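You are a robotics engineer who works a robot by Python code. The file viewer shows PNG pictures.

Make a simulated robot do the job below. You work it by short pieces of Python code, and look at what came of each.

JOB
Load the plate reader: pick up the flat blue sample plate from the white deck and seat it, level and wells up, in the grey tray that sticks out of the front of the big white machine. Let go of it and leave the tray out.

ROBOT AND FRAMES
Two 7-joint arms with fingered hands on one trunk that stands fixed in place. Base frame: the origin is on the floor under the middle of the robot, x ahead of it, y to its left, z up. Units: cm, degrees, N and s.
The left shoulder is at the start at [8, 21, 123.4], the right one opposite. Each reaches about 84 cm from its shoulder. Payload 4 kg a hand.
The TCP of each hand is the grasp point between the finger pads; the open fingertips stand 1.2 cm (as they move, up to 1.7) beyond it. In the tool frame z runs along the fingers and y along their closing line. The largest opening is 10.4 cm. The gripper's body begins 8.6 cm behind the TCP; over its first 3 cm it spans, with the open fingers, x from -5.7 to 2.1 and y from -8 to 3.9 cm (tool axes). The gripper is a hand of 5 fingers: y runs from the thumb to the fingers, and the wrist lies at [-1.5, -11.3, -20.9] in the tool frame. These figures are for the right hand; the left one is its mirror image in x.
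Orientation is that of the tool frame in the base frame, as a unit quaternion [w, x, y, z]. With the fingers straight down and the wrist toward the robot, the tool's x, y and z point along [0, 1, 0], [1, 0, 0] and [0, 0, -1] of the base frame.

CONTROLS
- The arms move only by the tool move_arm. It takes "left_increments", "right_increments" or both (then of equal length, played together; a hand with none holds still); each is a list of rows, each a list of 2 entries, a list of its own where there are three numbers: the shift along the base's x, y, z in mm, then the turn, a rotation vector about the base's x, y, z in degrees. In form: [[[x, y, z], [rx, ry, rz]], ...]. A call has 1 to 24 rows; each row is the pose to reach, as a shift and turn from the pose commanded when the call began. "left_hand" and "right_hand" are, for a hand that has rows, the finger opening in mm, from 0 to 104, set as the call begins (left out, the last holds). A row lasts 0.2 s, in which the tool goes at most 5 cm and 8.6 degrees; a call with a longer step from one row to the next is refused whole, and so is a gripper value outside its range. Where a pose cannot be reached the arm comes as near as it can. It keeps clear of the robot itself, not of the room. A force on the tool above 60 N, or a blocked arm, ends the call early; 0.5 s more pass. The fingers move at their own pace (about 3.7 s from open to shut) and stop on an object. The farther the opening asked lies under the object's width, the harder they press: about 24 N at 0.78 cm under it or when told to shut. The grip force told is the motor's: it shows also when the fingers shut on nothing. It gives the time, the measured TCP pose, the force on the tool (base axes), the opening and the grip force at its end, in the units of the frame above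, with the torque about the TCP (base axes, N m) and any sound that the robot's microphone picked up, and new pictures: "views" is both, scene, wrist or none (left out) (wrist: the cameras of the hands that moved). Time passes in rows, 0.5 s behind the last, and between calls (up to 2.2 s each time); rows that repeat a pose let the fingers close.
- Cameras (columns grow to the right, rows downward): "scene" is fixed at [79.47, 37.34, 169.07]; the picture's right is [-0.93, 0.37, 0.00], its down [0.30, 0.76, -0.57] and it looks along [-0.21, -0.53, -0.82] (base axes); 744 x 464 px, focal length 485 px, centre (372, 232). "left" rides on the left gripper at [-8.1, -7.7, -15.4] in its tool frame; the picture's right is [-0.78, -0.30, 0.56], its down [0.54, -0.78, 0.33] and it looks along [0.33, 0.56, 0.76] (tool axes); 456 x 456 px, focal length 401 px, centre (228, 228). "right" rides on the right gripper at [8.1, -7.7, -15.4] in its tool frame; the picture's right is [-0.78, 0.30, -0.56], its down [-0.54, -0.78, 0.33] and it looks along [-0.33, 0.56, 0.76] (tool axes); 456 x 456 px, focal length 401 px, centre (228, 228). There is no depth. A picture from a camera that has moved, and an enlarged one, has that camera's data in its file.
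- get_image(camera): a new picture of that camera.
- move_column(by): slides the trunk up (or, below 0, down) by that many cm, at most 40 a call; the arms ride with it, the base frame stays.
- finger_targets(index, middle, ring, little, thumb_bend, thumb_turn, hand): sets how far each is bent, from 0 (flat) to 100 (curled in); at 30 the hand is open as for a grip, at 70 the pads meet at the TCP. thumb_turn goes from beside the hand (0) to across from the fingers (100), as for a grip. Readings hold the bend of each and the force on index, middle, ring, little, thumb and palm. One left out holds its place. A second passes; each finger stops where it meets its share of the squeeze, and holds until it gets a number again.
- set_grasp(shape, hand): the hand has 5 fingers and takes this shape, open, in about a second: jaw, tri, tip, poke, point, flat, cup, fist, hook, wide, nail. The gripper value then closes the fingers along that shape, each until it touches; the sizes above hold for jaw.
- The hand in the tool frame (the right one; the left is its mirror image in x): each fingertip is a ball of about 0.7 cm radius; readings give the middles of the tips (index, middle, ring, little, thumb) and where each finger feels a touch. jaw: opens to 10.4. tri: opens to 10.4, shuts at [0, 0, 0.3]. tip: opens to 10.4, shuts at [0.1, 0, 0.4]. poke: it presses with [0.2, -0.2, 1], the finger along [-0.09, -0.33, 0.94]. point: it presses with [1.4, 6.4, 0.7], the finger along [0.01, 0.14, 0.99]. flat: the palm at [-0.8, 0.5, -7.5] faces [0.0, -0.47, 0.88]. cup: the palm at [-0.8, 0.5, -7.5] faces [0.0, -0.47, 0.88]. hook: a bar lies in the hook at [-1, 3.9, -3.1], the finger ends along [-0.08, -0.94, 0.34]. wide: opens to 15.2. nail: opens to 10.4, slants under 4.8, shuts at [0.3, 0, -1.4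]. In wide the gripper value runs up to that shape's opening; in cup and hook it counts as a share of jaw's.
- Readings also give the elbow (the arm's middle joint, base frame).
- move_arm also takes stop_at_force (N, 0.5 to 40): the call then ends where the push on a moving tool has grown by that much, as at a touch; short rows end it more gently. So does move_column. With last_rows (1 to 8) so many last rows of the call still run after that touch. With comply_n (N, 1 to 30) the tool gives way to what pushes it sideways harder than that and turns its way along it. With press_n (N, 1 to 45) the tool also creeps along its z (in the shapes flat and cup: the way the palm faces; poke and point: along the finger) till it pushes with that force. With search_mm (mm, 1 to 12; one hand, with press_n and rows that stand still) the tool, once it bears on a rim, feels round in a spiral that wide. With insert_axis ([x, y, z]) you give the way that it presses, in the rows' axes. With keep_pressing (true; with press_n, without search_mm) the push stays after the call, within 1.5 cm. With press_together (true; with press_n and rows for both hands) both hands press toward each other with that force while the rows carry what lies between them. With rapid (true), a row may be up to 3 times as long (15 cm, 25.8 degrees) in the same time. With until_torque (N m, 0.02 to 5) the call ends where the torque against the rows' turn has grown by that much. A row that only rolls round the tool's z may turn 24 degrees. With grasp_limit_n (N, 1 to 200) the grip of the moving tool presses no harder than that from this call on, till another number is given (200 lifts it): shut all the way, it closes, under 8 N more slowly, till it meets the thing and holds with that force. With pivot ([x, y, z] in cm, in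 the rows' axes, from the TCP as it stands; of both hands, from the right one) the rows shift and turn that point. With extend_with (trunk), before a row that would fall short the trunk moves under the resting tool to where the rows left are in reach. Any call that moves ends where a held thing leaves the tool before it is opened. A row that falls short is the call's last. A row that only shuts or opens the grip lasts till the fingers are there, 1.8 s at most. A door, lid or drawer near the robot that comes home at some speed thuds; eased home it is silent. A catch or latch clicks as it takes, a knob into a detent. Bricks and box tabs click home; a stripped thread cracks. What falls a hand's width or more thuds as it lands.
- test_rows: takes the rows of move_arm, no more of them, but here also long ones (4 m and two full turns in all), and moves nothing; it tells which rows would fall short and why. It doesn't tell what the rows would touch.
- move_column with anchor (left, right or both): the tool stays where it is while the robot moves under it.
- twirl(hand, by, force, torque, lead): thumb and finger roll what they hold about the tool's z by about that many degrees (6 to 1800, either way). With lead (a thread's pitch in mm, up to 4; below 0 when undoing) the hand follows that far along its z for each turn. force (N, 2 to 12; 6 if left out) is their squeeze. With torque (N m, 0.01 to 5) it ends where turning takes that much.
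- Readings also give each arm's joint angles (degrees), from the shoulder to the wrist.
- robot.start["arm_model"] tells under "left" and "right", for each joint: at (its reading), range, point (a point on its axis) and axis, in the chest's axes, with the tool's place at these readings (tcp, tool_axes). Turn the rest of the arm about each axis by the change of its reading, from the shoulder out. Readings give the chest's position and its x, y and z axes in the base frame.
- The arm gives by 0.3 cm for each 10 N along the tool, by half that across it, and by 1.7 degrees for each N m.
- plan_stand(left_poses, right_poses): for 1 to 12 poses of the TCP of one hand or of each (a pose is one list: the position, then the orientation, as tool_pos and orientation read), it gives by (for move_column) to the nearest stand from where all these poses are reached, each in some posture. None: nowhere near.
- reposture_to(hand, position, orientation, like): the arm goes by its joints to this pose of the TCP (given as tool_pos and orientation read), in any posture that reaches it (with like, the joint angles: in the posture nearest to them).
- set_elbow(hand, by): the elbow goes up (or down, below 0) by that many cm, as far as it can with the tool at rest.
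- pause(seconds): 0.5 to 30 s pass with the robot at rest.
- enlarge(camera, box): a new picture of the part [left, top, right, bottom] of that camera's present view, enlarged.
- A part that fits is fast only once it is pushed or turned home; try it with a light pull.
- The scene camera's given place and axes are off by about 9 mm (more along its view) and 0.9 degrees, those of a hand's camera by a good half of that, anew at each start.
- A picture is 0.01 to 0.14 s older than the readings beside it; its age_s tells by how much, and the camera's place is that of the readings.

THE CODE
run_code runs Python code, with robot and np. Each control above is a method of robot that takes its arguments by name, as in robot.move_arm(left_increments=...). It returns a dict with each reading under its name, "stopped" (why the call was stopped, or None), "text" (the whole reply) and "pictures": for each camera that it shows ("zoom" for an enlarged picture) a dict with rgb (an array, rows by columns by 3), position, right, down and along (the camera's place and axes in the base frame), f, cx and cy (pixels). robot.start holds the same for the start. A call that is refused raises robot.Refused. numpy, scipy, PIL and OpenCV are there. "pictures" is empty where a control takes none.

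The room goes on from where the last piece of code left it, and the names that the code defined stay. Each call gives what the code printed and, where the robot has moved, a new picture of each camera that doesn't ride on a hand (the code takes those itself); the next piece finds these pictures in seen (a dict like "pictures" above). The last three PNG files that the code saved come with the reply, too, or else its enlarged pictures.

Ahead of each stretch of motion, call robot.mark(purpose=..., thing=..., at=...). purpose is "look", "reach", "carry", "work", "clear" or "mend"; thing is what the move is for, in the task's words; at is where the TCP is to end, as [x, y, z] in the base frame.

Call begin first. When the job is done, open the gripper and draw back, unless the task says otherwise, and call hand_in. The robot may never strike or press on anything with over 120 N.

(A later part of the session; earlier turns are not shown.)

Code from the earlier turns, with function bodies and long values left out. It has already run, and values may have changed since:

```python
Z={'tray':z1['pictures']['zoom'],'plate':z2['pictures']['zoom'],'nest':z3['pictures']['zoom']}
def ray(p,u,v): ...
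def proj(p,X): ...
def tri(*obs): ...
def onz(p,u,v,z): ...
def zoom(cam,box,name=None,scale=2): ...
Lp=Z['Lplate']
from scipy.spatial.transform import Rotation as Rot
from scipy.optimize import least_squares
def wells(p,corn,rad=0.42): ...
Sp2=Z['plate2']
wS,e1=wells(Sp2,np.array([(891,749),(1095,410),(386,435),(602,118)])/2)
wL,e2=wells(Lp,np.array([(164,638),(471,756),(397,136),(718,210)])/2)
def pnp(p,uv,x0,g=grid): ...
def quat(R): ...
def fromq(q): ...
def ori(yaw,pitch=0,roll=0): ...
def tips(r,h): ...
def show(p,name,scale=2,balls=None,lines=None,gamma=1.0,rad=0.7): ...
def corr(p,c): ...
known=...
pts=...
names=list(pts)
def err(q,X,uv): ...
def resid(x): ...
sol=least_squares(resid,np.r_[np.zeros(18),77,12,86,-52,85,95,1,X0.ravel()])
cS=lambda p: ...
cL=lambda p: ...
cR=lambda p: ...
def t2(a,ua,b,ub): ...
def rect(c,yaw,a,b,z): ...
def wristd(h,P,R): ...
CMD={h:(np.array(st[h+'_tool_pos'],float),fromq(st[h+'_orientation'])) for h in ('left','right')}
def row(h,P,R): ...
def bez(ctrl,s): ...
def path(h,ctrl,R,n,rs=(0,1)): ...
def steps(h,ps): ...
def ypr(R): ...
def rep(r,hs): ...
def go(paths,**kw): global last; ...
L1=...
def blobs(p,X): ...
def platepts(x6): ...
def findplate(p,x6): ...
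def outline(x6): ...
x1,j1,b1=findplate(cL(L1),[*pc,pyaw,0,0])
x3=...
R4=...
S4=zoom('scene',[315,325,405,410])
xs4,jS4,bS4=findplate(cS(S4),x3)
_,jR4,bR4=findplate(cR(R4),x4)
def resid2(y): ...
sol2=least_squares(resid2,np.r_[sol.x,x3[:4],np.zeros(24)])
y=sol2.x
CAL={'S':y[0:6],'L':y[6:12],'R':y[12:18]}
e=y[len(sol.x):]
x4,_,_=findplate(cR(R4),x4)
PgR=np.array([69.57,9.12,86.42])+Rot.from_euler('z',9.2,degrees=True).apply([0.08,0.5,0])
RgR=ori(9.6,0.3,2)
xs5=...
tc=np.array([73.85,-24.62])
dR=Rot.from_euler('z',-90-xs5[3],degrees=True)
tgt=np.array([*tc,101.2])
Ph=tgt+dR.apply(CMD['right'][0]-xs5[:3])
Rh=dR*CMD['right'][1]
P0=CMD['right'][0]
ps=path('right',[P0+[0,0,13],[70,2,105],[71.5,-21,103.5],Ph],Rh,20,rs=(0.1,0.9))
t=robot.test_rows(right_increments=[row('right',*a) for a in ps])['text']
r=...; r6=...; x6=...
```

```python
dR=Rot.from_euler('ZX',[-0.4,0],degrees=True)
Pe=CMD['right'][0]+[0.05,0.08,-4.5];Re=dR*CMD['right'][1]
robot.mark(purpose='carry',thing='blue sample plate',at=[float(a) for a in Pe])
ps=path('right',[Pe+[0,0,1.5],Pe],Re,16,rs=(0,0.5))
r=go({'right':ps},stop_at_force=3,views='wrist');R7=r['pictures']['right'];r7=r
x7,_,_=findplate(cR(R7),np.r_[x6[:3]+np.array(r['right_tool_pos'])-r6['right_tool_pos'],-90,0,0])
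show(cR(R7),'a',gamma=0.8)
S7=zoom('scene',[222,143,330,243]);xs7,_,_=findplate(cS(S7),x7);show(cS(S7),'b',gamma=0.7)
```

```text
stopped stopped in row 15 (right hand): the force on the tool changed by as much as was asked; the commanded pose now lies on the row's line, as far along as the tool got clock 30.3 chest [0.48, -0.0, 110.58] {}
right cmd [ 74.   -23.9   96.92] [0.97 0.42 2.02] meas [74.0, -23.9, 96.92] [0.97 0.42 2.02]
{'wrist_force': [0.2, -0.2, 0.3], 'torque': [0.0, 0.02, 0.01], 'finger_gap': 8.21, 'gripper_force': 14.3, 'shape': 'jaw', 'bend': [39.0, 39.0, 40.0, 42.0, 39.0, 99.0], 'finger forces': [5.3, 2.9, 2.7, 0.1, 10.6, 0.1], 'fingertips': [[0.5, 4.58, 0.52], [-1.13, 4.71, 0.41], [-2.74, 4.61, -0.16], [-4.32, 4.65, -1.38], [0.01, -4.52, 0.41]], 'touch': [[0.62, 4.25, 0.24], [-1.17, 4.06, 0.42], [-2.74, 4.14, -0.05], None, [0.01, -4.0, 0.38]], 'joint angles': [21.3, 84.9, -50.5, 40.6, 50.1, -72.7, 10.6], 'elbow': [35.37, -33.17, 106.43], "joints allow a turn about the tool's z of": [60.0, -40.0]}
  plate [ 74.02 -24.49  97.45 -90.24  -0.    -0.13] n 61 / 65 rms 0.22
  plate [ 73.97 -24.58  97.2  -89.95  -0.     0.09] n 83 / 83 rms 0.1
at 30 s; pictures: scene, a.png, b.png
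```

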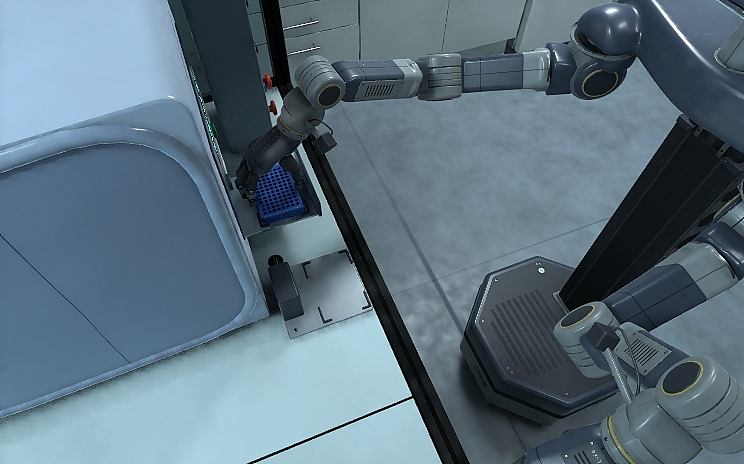

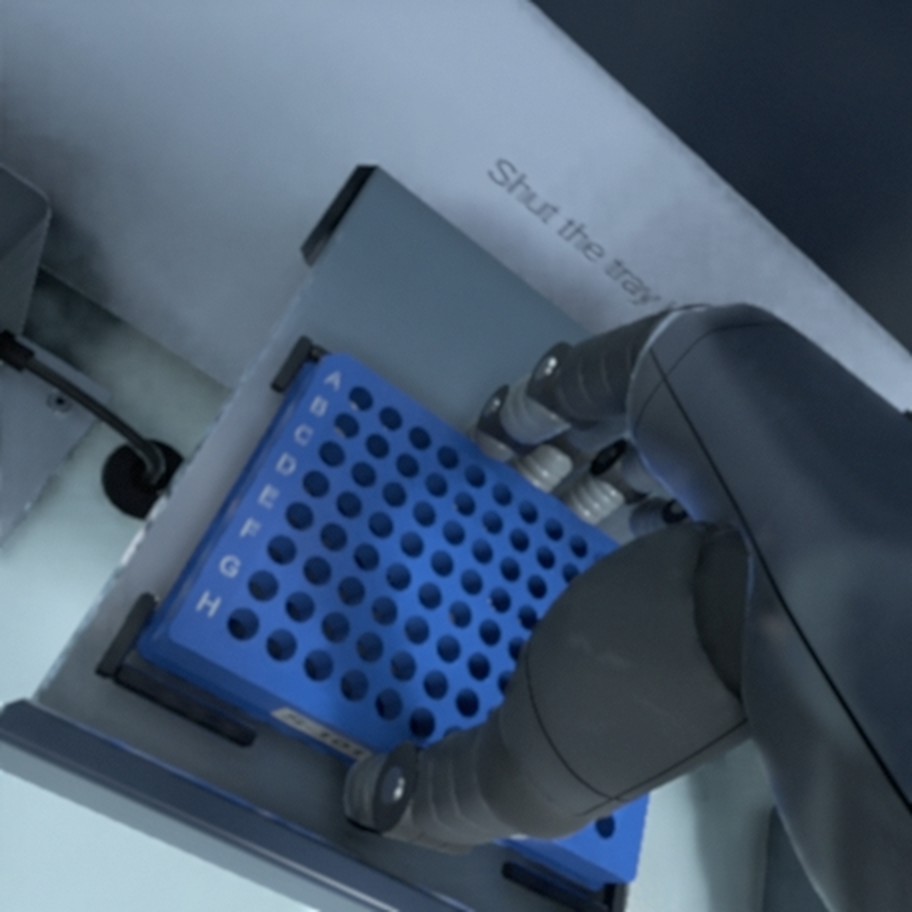

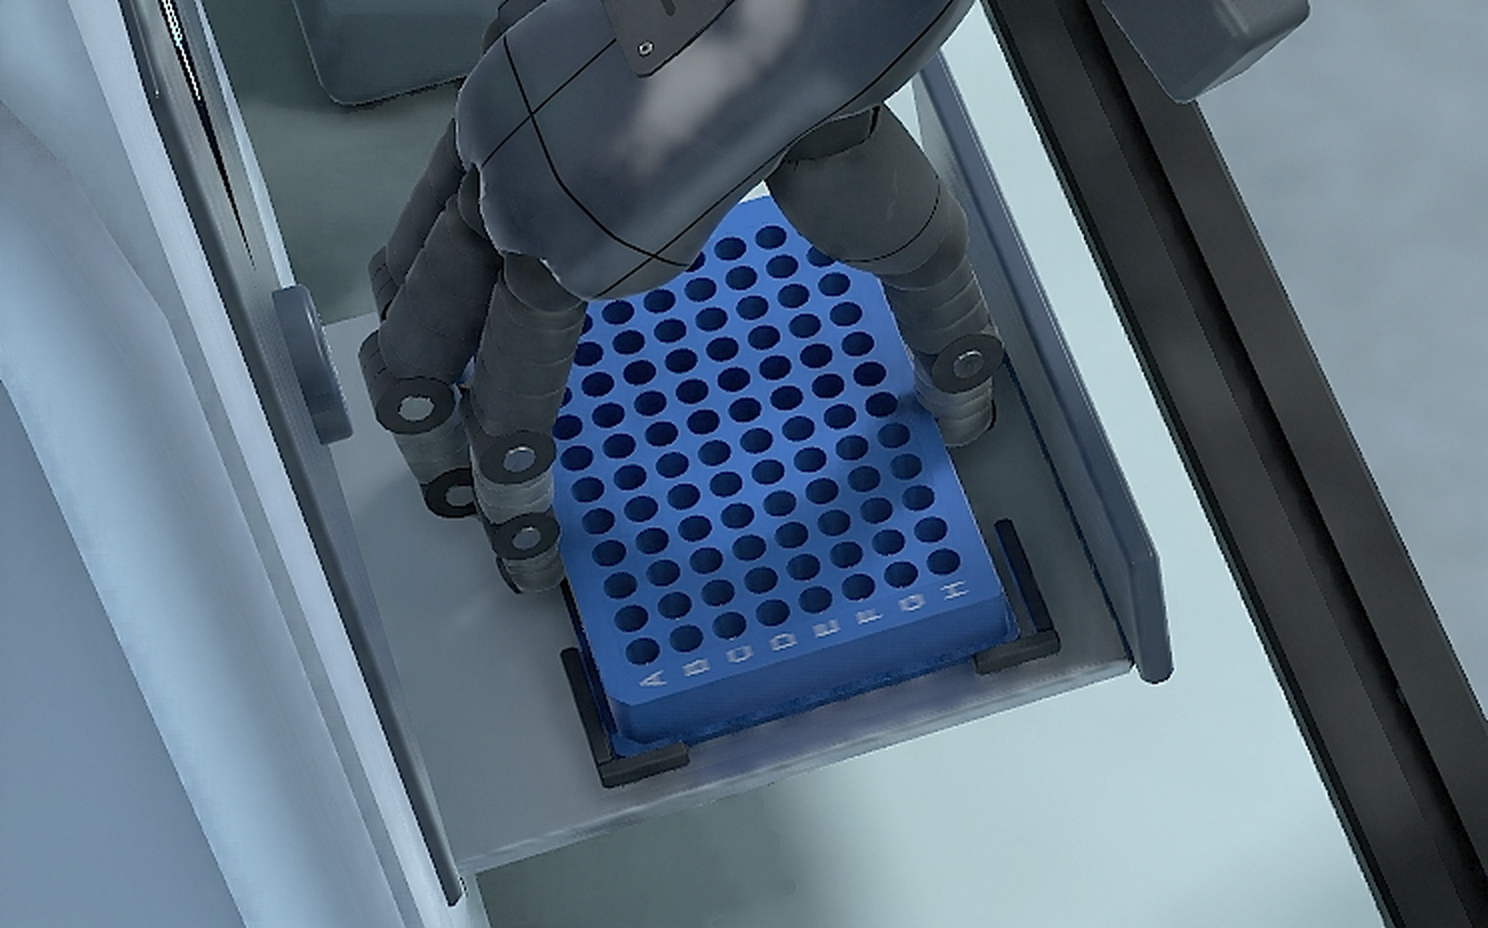

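```python
Pb=np.array([58,-25,109.])
robot.mark(purpose='clear',thing='blue sample plate',at=[float(a) for a in Pb])
r=go({'right':[CMD['right']]},right_hand=89)
ft=np.array(r['right_fingertips'])
if not r['stopped'] and max(r['right_finger forces'])<0.5 and ft[4,1]<-4.75 and ft[:3,1].min()>4.85:
    P0=CMD['right'][0]
    ps=path('right',[P0+[0,0,7],P0+[0,0,9],P0+[-3,0,11],Pb],ori(0),14,rs=(0.3,1))
    print(steps('right',ps));print(np.array([a[0] for a in ps]))
    t=robot.test_rows(right_increments=[row('right',*a) for a in ps])['text'];print(t)
    if t.startswith('every'):
        r=go({'right':ps},views='wrist');R8=r['pictures']['right'];show(cR(R8),'a',gamma=0.8)
S8=zoom('scene',[222,143,330,243]);xs8,_,_=findplate(cS(S8),xs7);show(cS(S8),'b',gamma=0.7)
```

```text
stopped None clock 31.5 chest [0.48, -0.0, 110.58] {}
right cmd [ 74.   -23.9   96.92] [0.97 0.42 2.02] meas [73.99, -23.92, 96.92] [0.96 0.5  1.94]
{'wrist_force': [-0.2, 0.3, 0.8], 'mean force': [0.16, -0.17, 0.16], 'torque': [0.0, 0.0, -0.03], 'finger_gap': 9.03, 'gripper_force': 0.1, 'shape': 'jaw', 'bend': [35.0, 36.0, 36.0, 35.0, 36.0, 98.0], 'finger forces': [0.0, 0.1, 0.1, 0.0, 0.0, 0.0], 'fingertips': [[0.5, 5.15, 0.47], [-1.16, 5.09, 0.45], [-2.75, 5.17, -0.01], [-4.41, 5.36, -1.67], [0.0, -5.17, 0.38]], 'joint angles': [21.3, 84.9, -50.5, 40.7, 50.1, -72.7, 10.6], 'elbow': [35.11, -33.54, 106.52], "joints allow a turn about the tool's z of": [60.0, -40.0]}
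(np.float64(2.861138181079914), np.float64(0.3471016635527056))
[[ 74.   -23.9   97.32]
 [ 74.   -23.9   98.38]
 [ 73.98 -23.9   99.84]
 [ 73.9  -23.9  101.44]
 [ 73.67 -23.91 102.99]
 [ 73.17 -23.93 104.37]
 [ 72.25 -23.97 105.55]
 [ 70.78 -24.05 106.53]
 [ 68.73 -24.18 107.32]
 [ 66.16 -24.35 107.95]
 [ 63.35 -24.57 108.42]
 [ 60.7  -24.78 108.74]
 [ 58.75 -24.94 108.94]
 [ 58.   -25.   109.  ]]
every row is in reach
right fingertips at the last pose, as now bent (base frame): [[63.1, -24.5, 108.5], [63.1, -26.1, 108.6], [63.2, -27.8, 109.0], [63.3, -29.3, 110.7], [52.8, -25.0, 108.8]]
stopped None clock 34.7 chest [0.43, -0.03, 110.62] {}
right cmd [ 58. -25. 109.] [-0. -0. -0.] meas [57.85, -24.99, 108.97] [-0.16 -0.16  0.16]
{'wrist_force': [1.0, -0.2, -1.0], 'torque': [0.01, 0.03, 0.03], 'finger_gap': 9.11, 'gripper_force': 0.1, 'shape': 'jaw', 'bend': [35.0, 36.0, 36.0, 35.0, 35.0, 98.0], 'finger forces': [0.0, 0.0, 0.1, 0.1, 0.0, 0.1], 'fingertips': [[0.5, 5.15, 0.47], [-1.16, 5.09, 0.45], [-2.75, 5.17, -0.01], [-4.24, 5.2, -1.72], [0.0, -5.17, 0.38]], 'joint angles': [38.3, 89.0, -43.7, 80.6, 56.9, -103.2, 26.1], 'elbow': [30.9, -40.78, 108.65], "joints allow a turn about the tool's z of": [50.0, -90.0]}
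  plate [ 73.95 -24.6   97.2  -89.75   0.01   0.02] n 96 / 96 rms 0.06
at 35 s; pictures: scene, a.png, b.png
```

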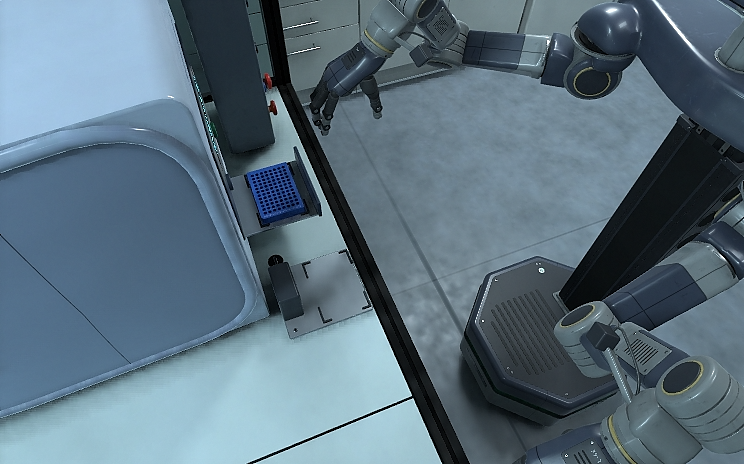

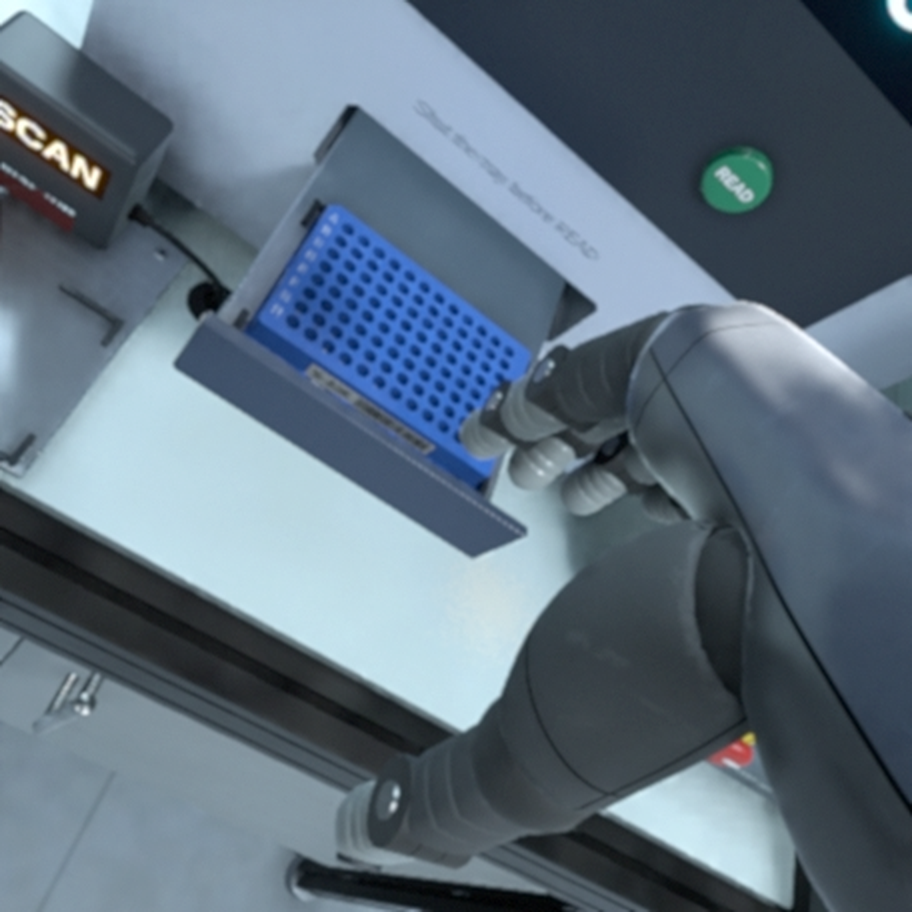

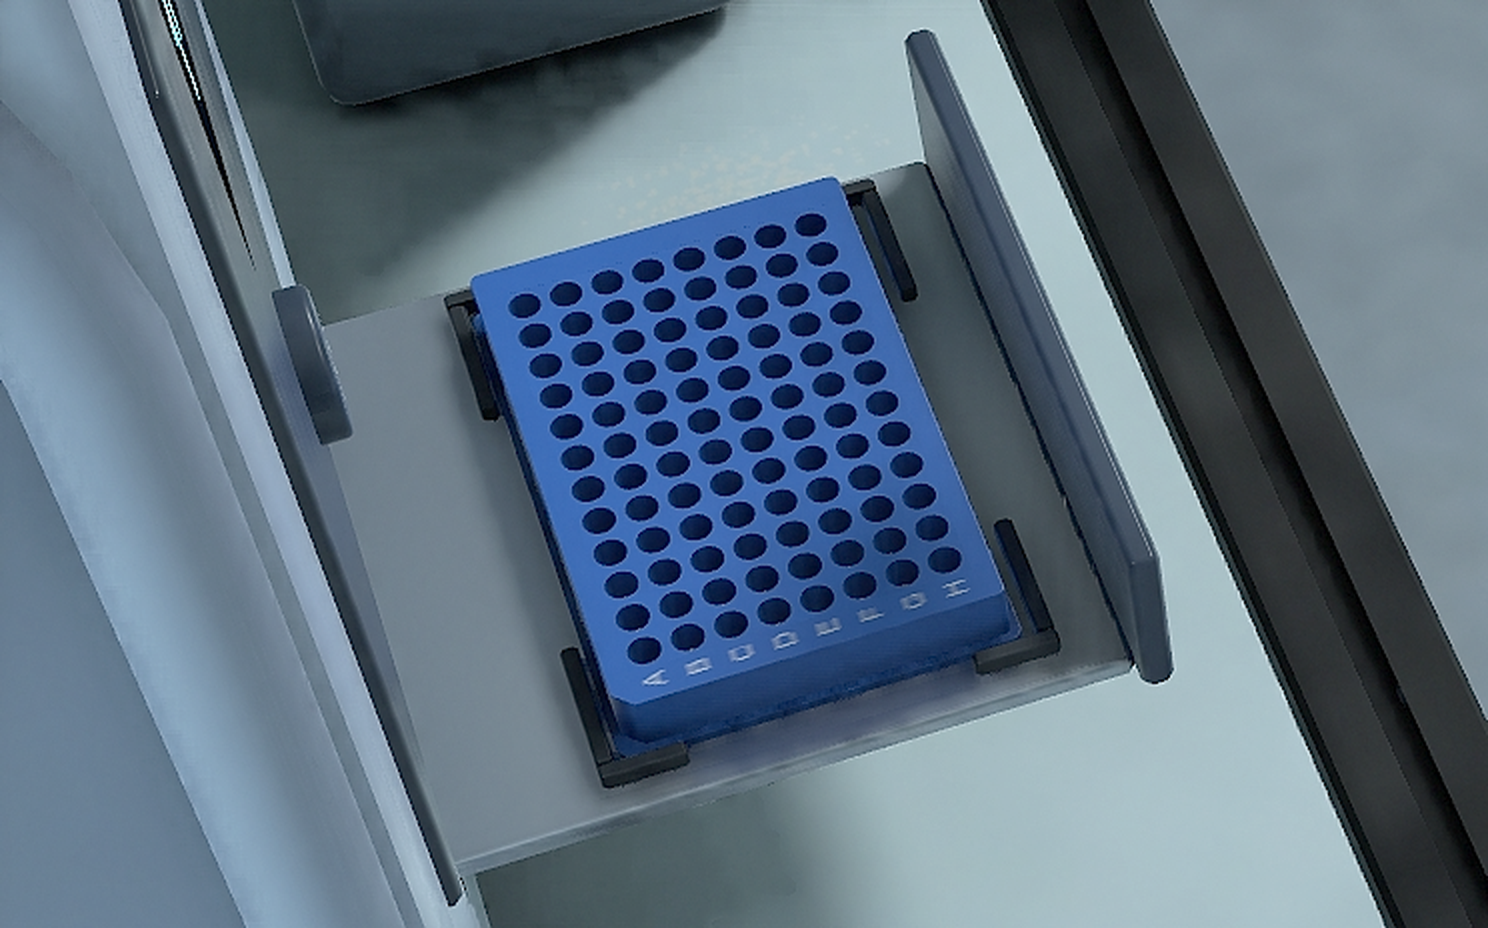

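Request:
hand_in()

```text
Handed in.
```

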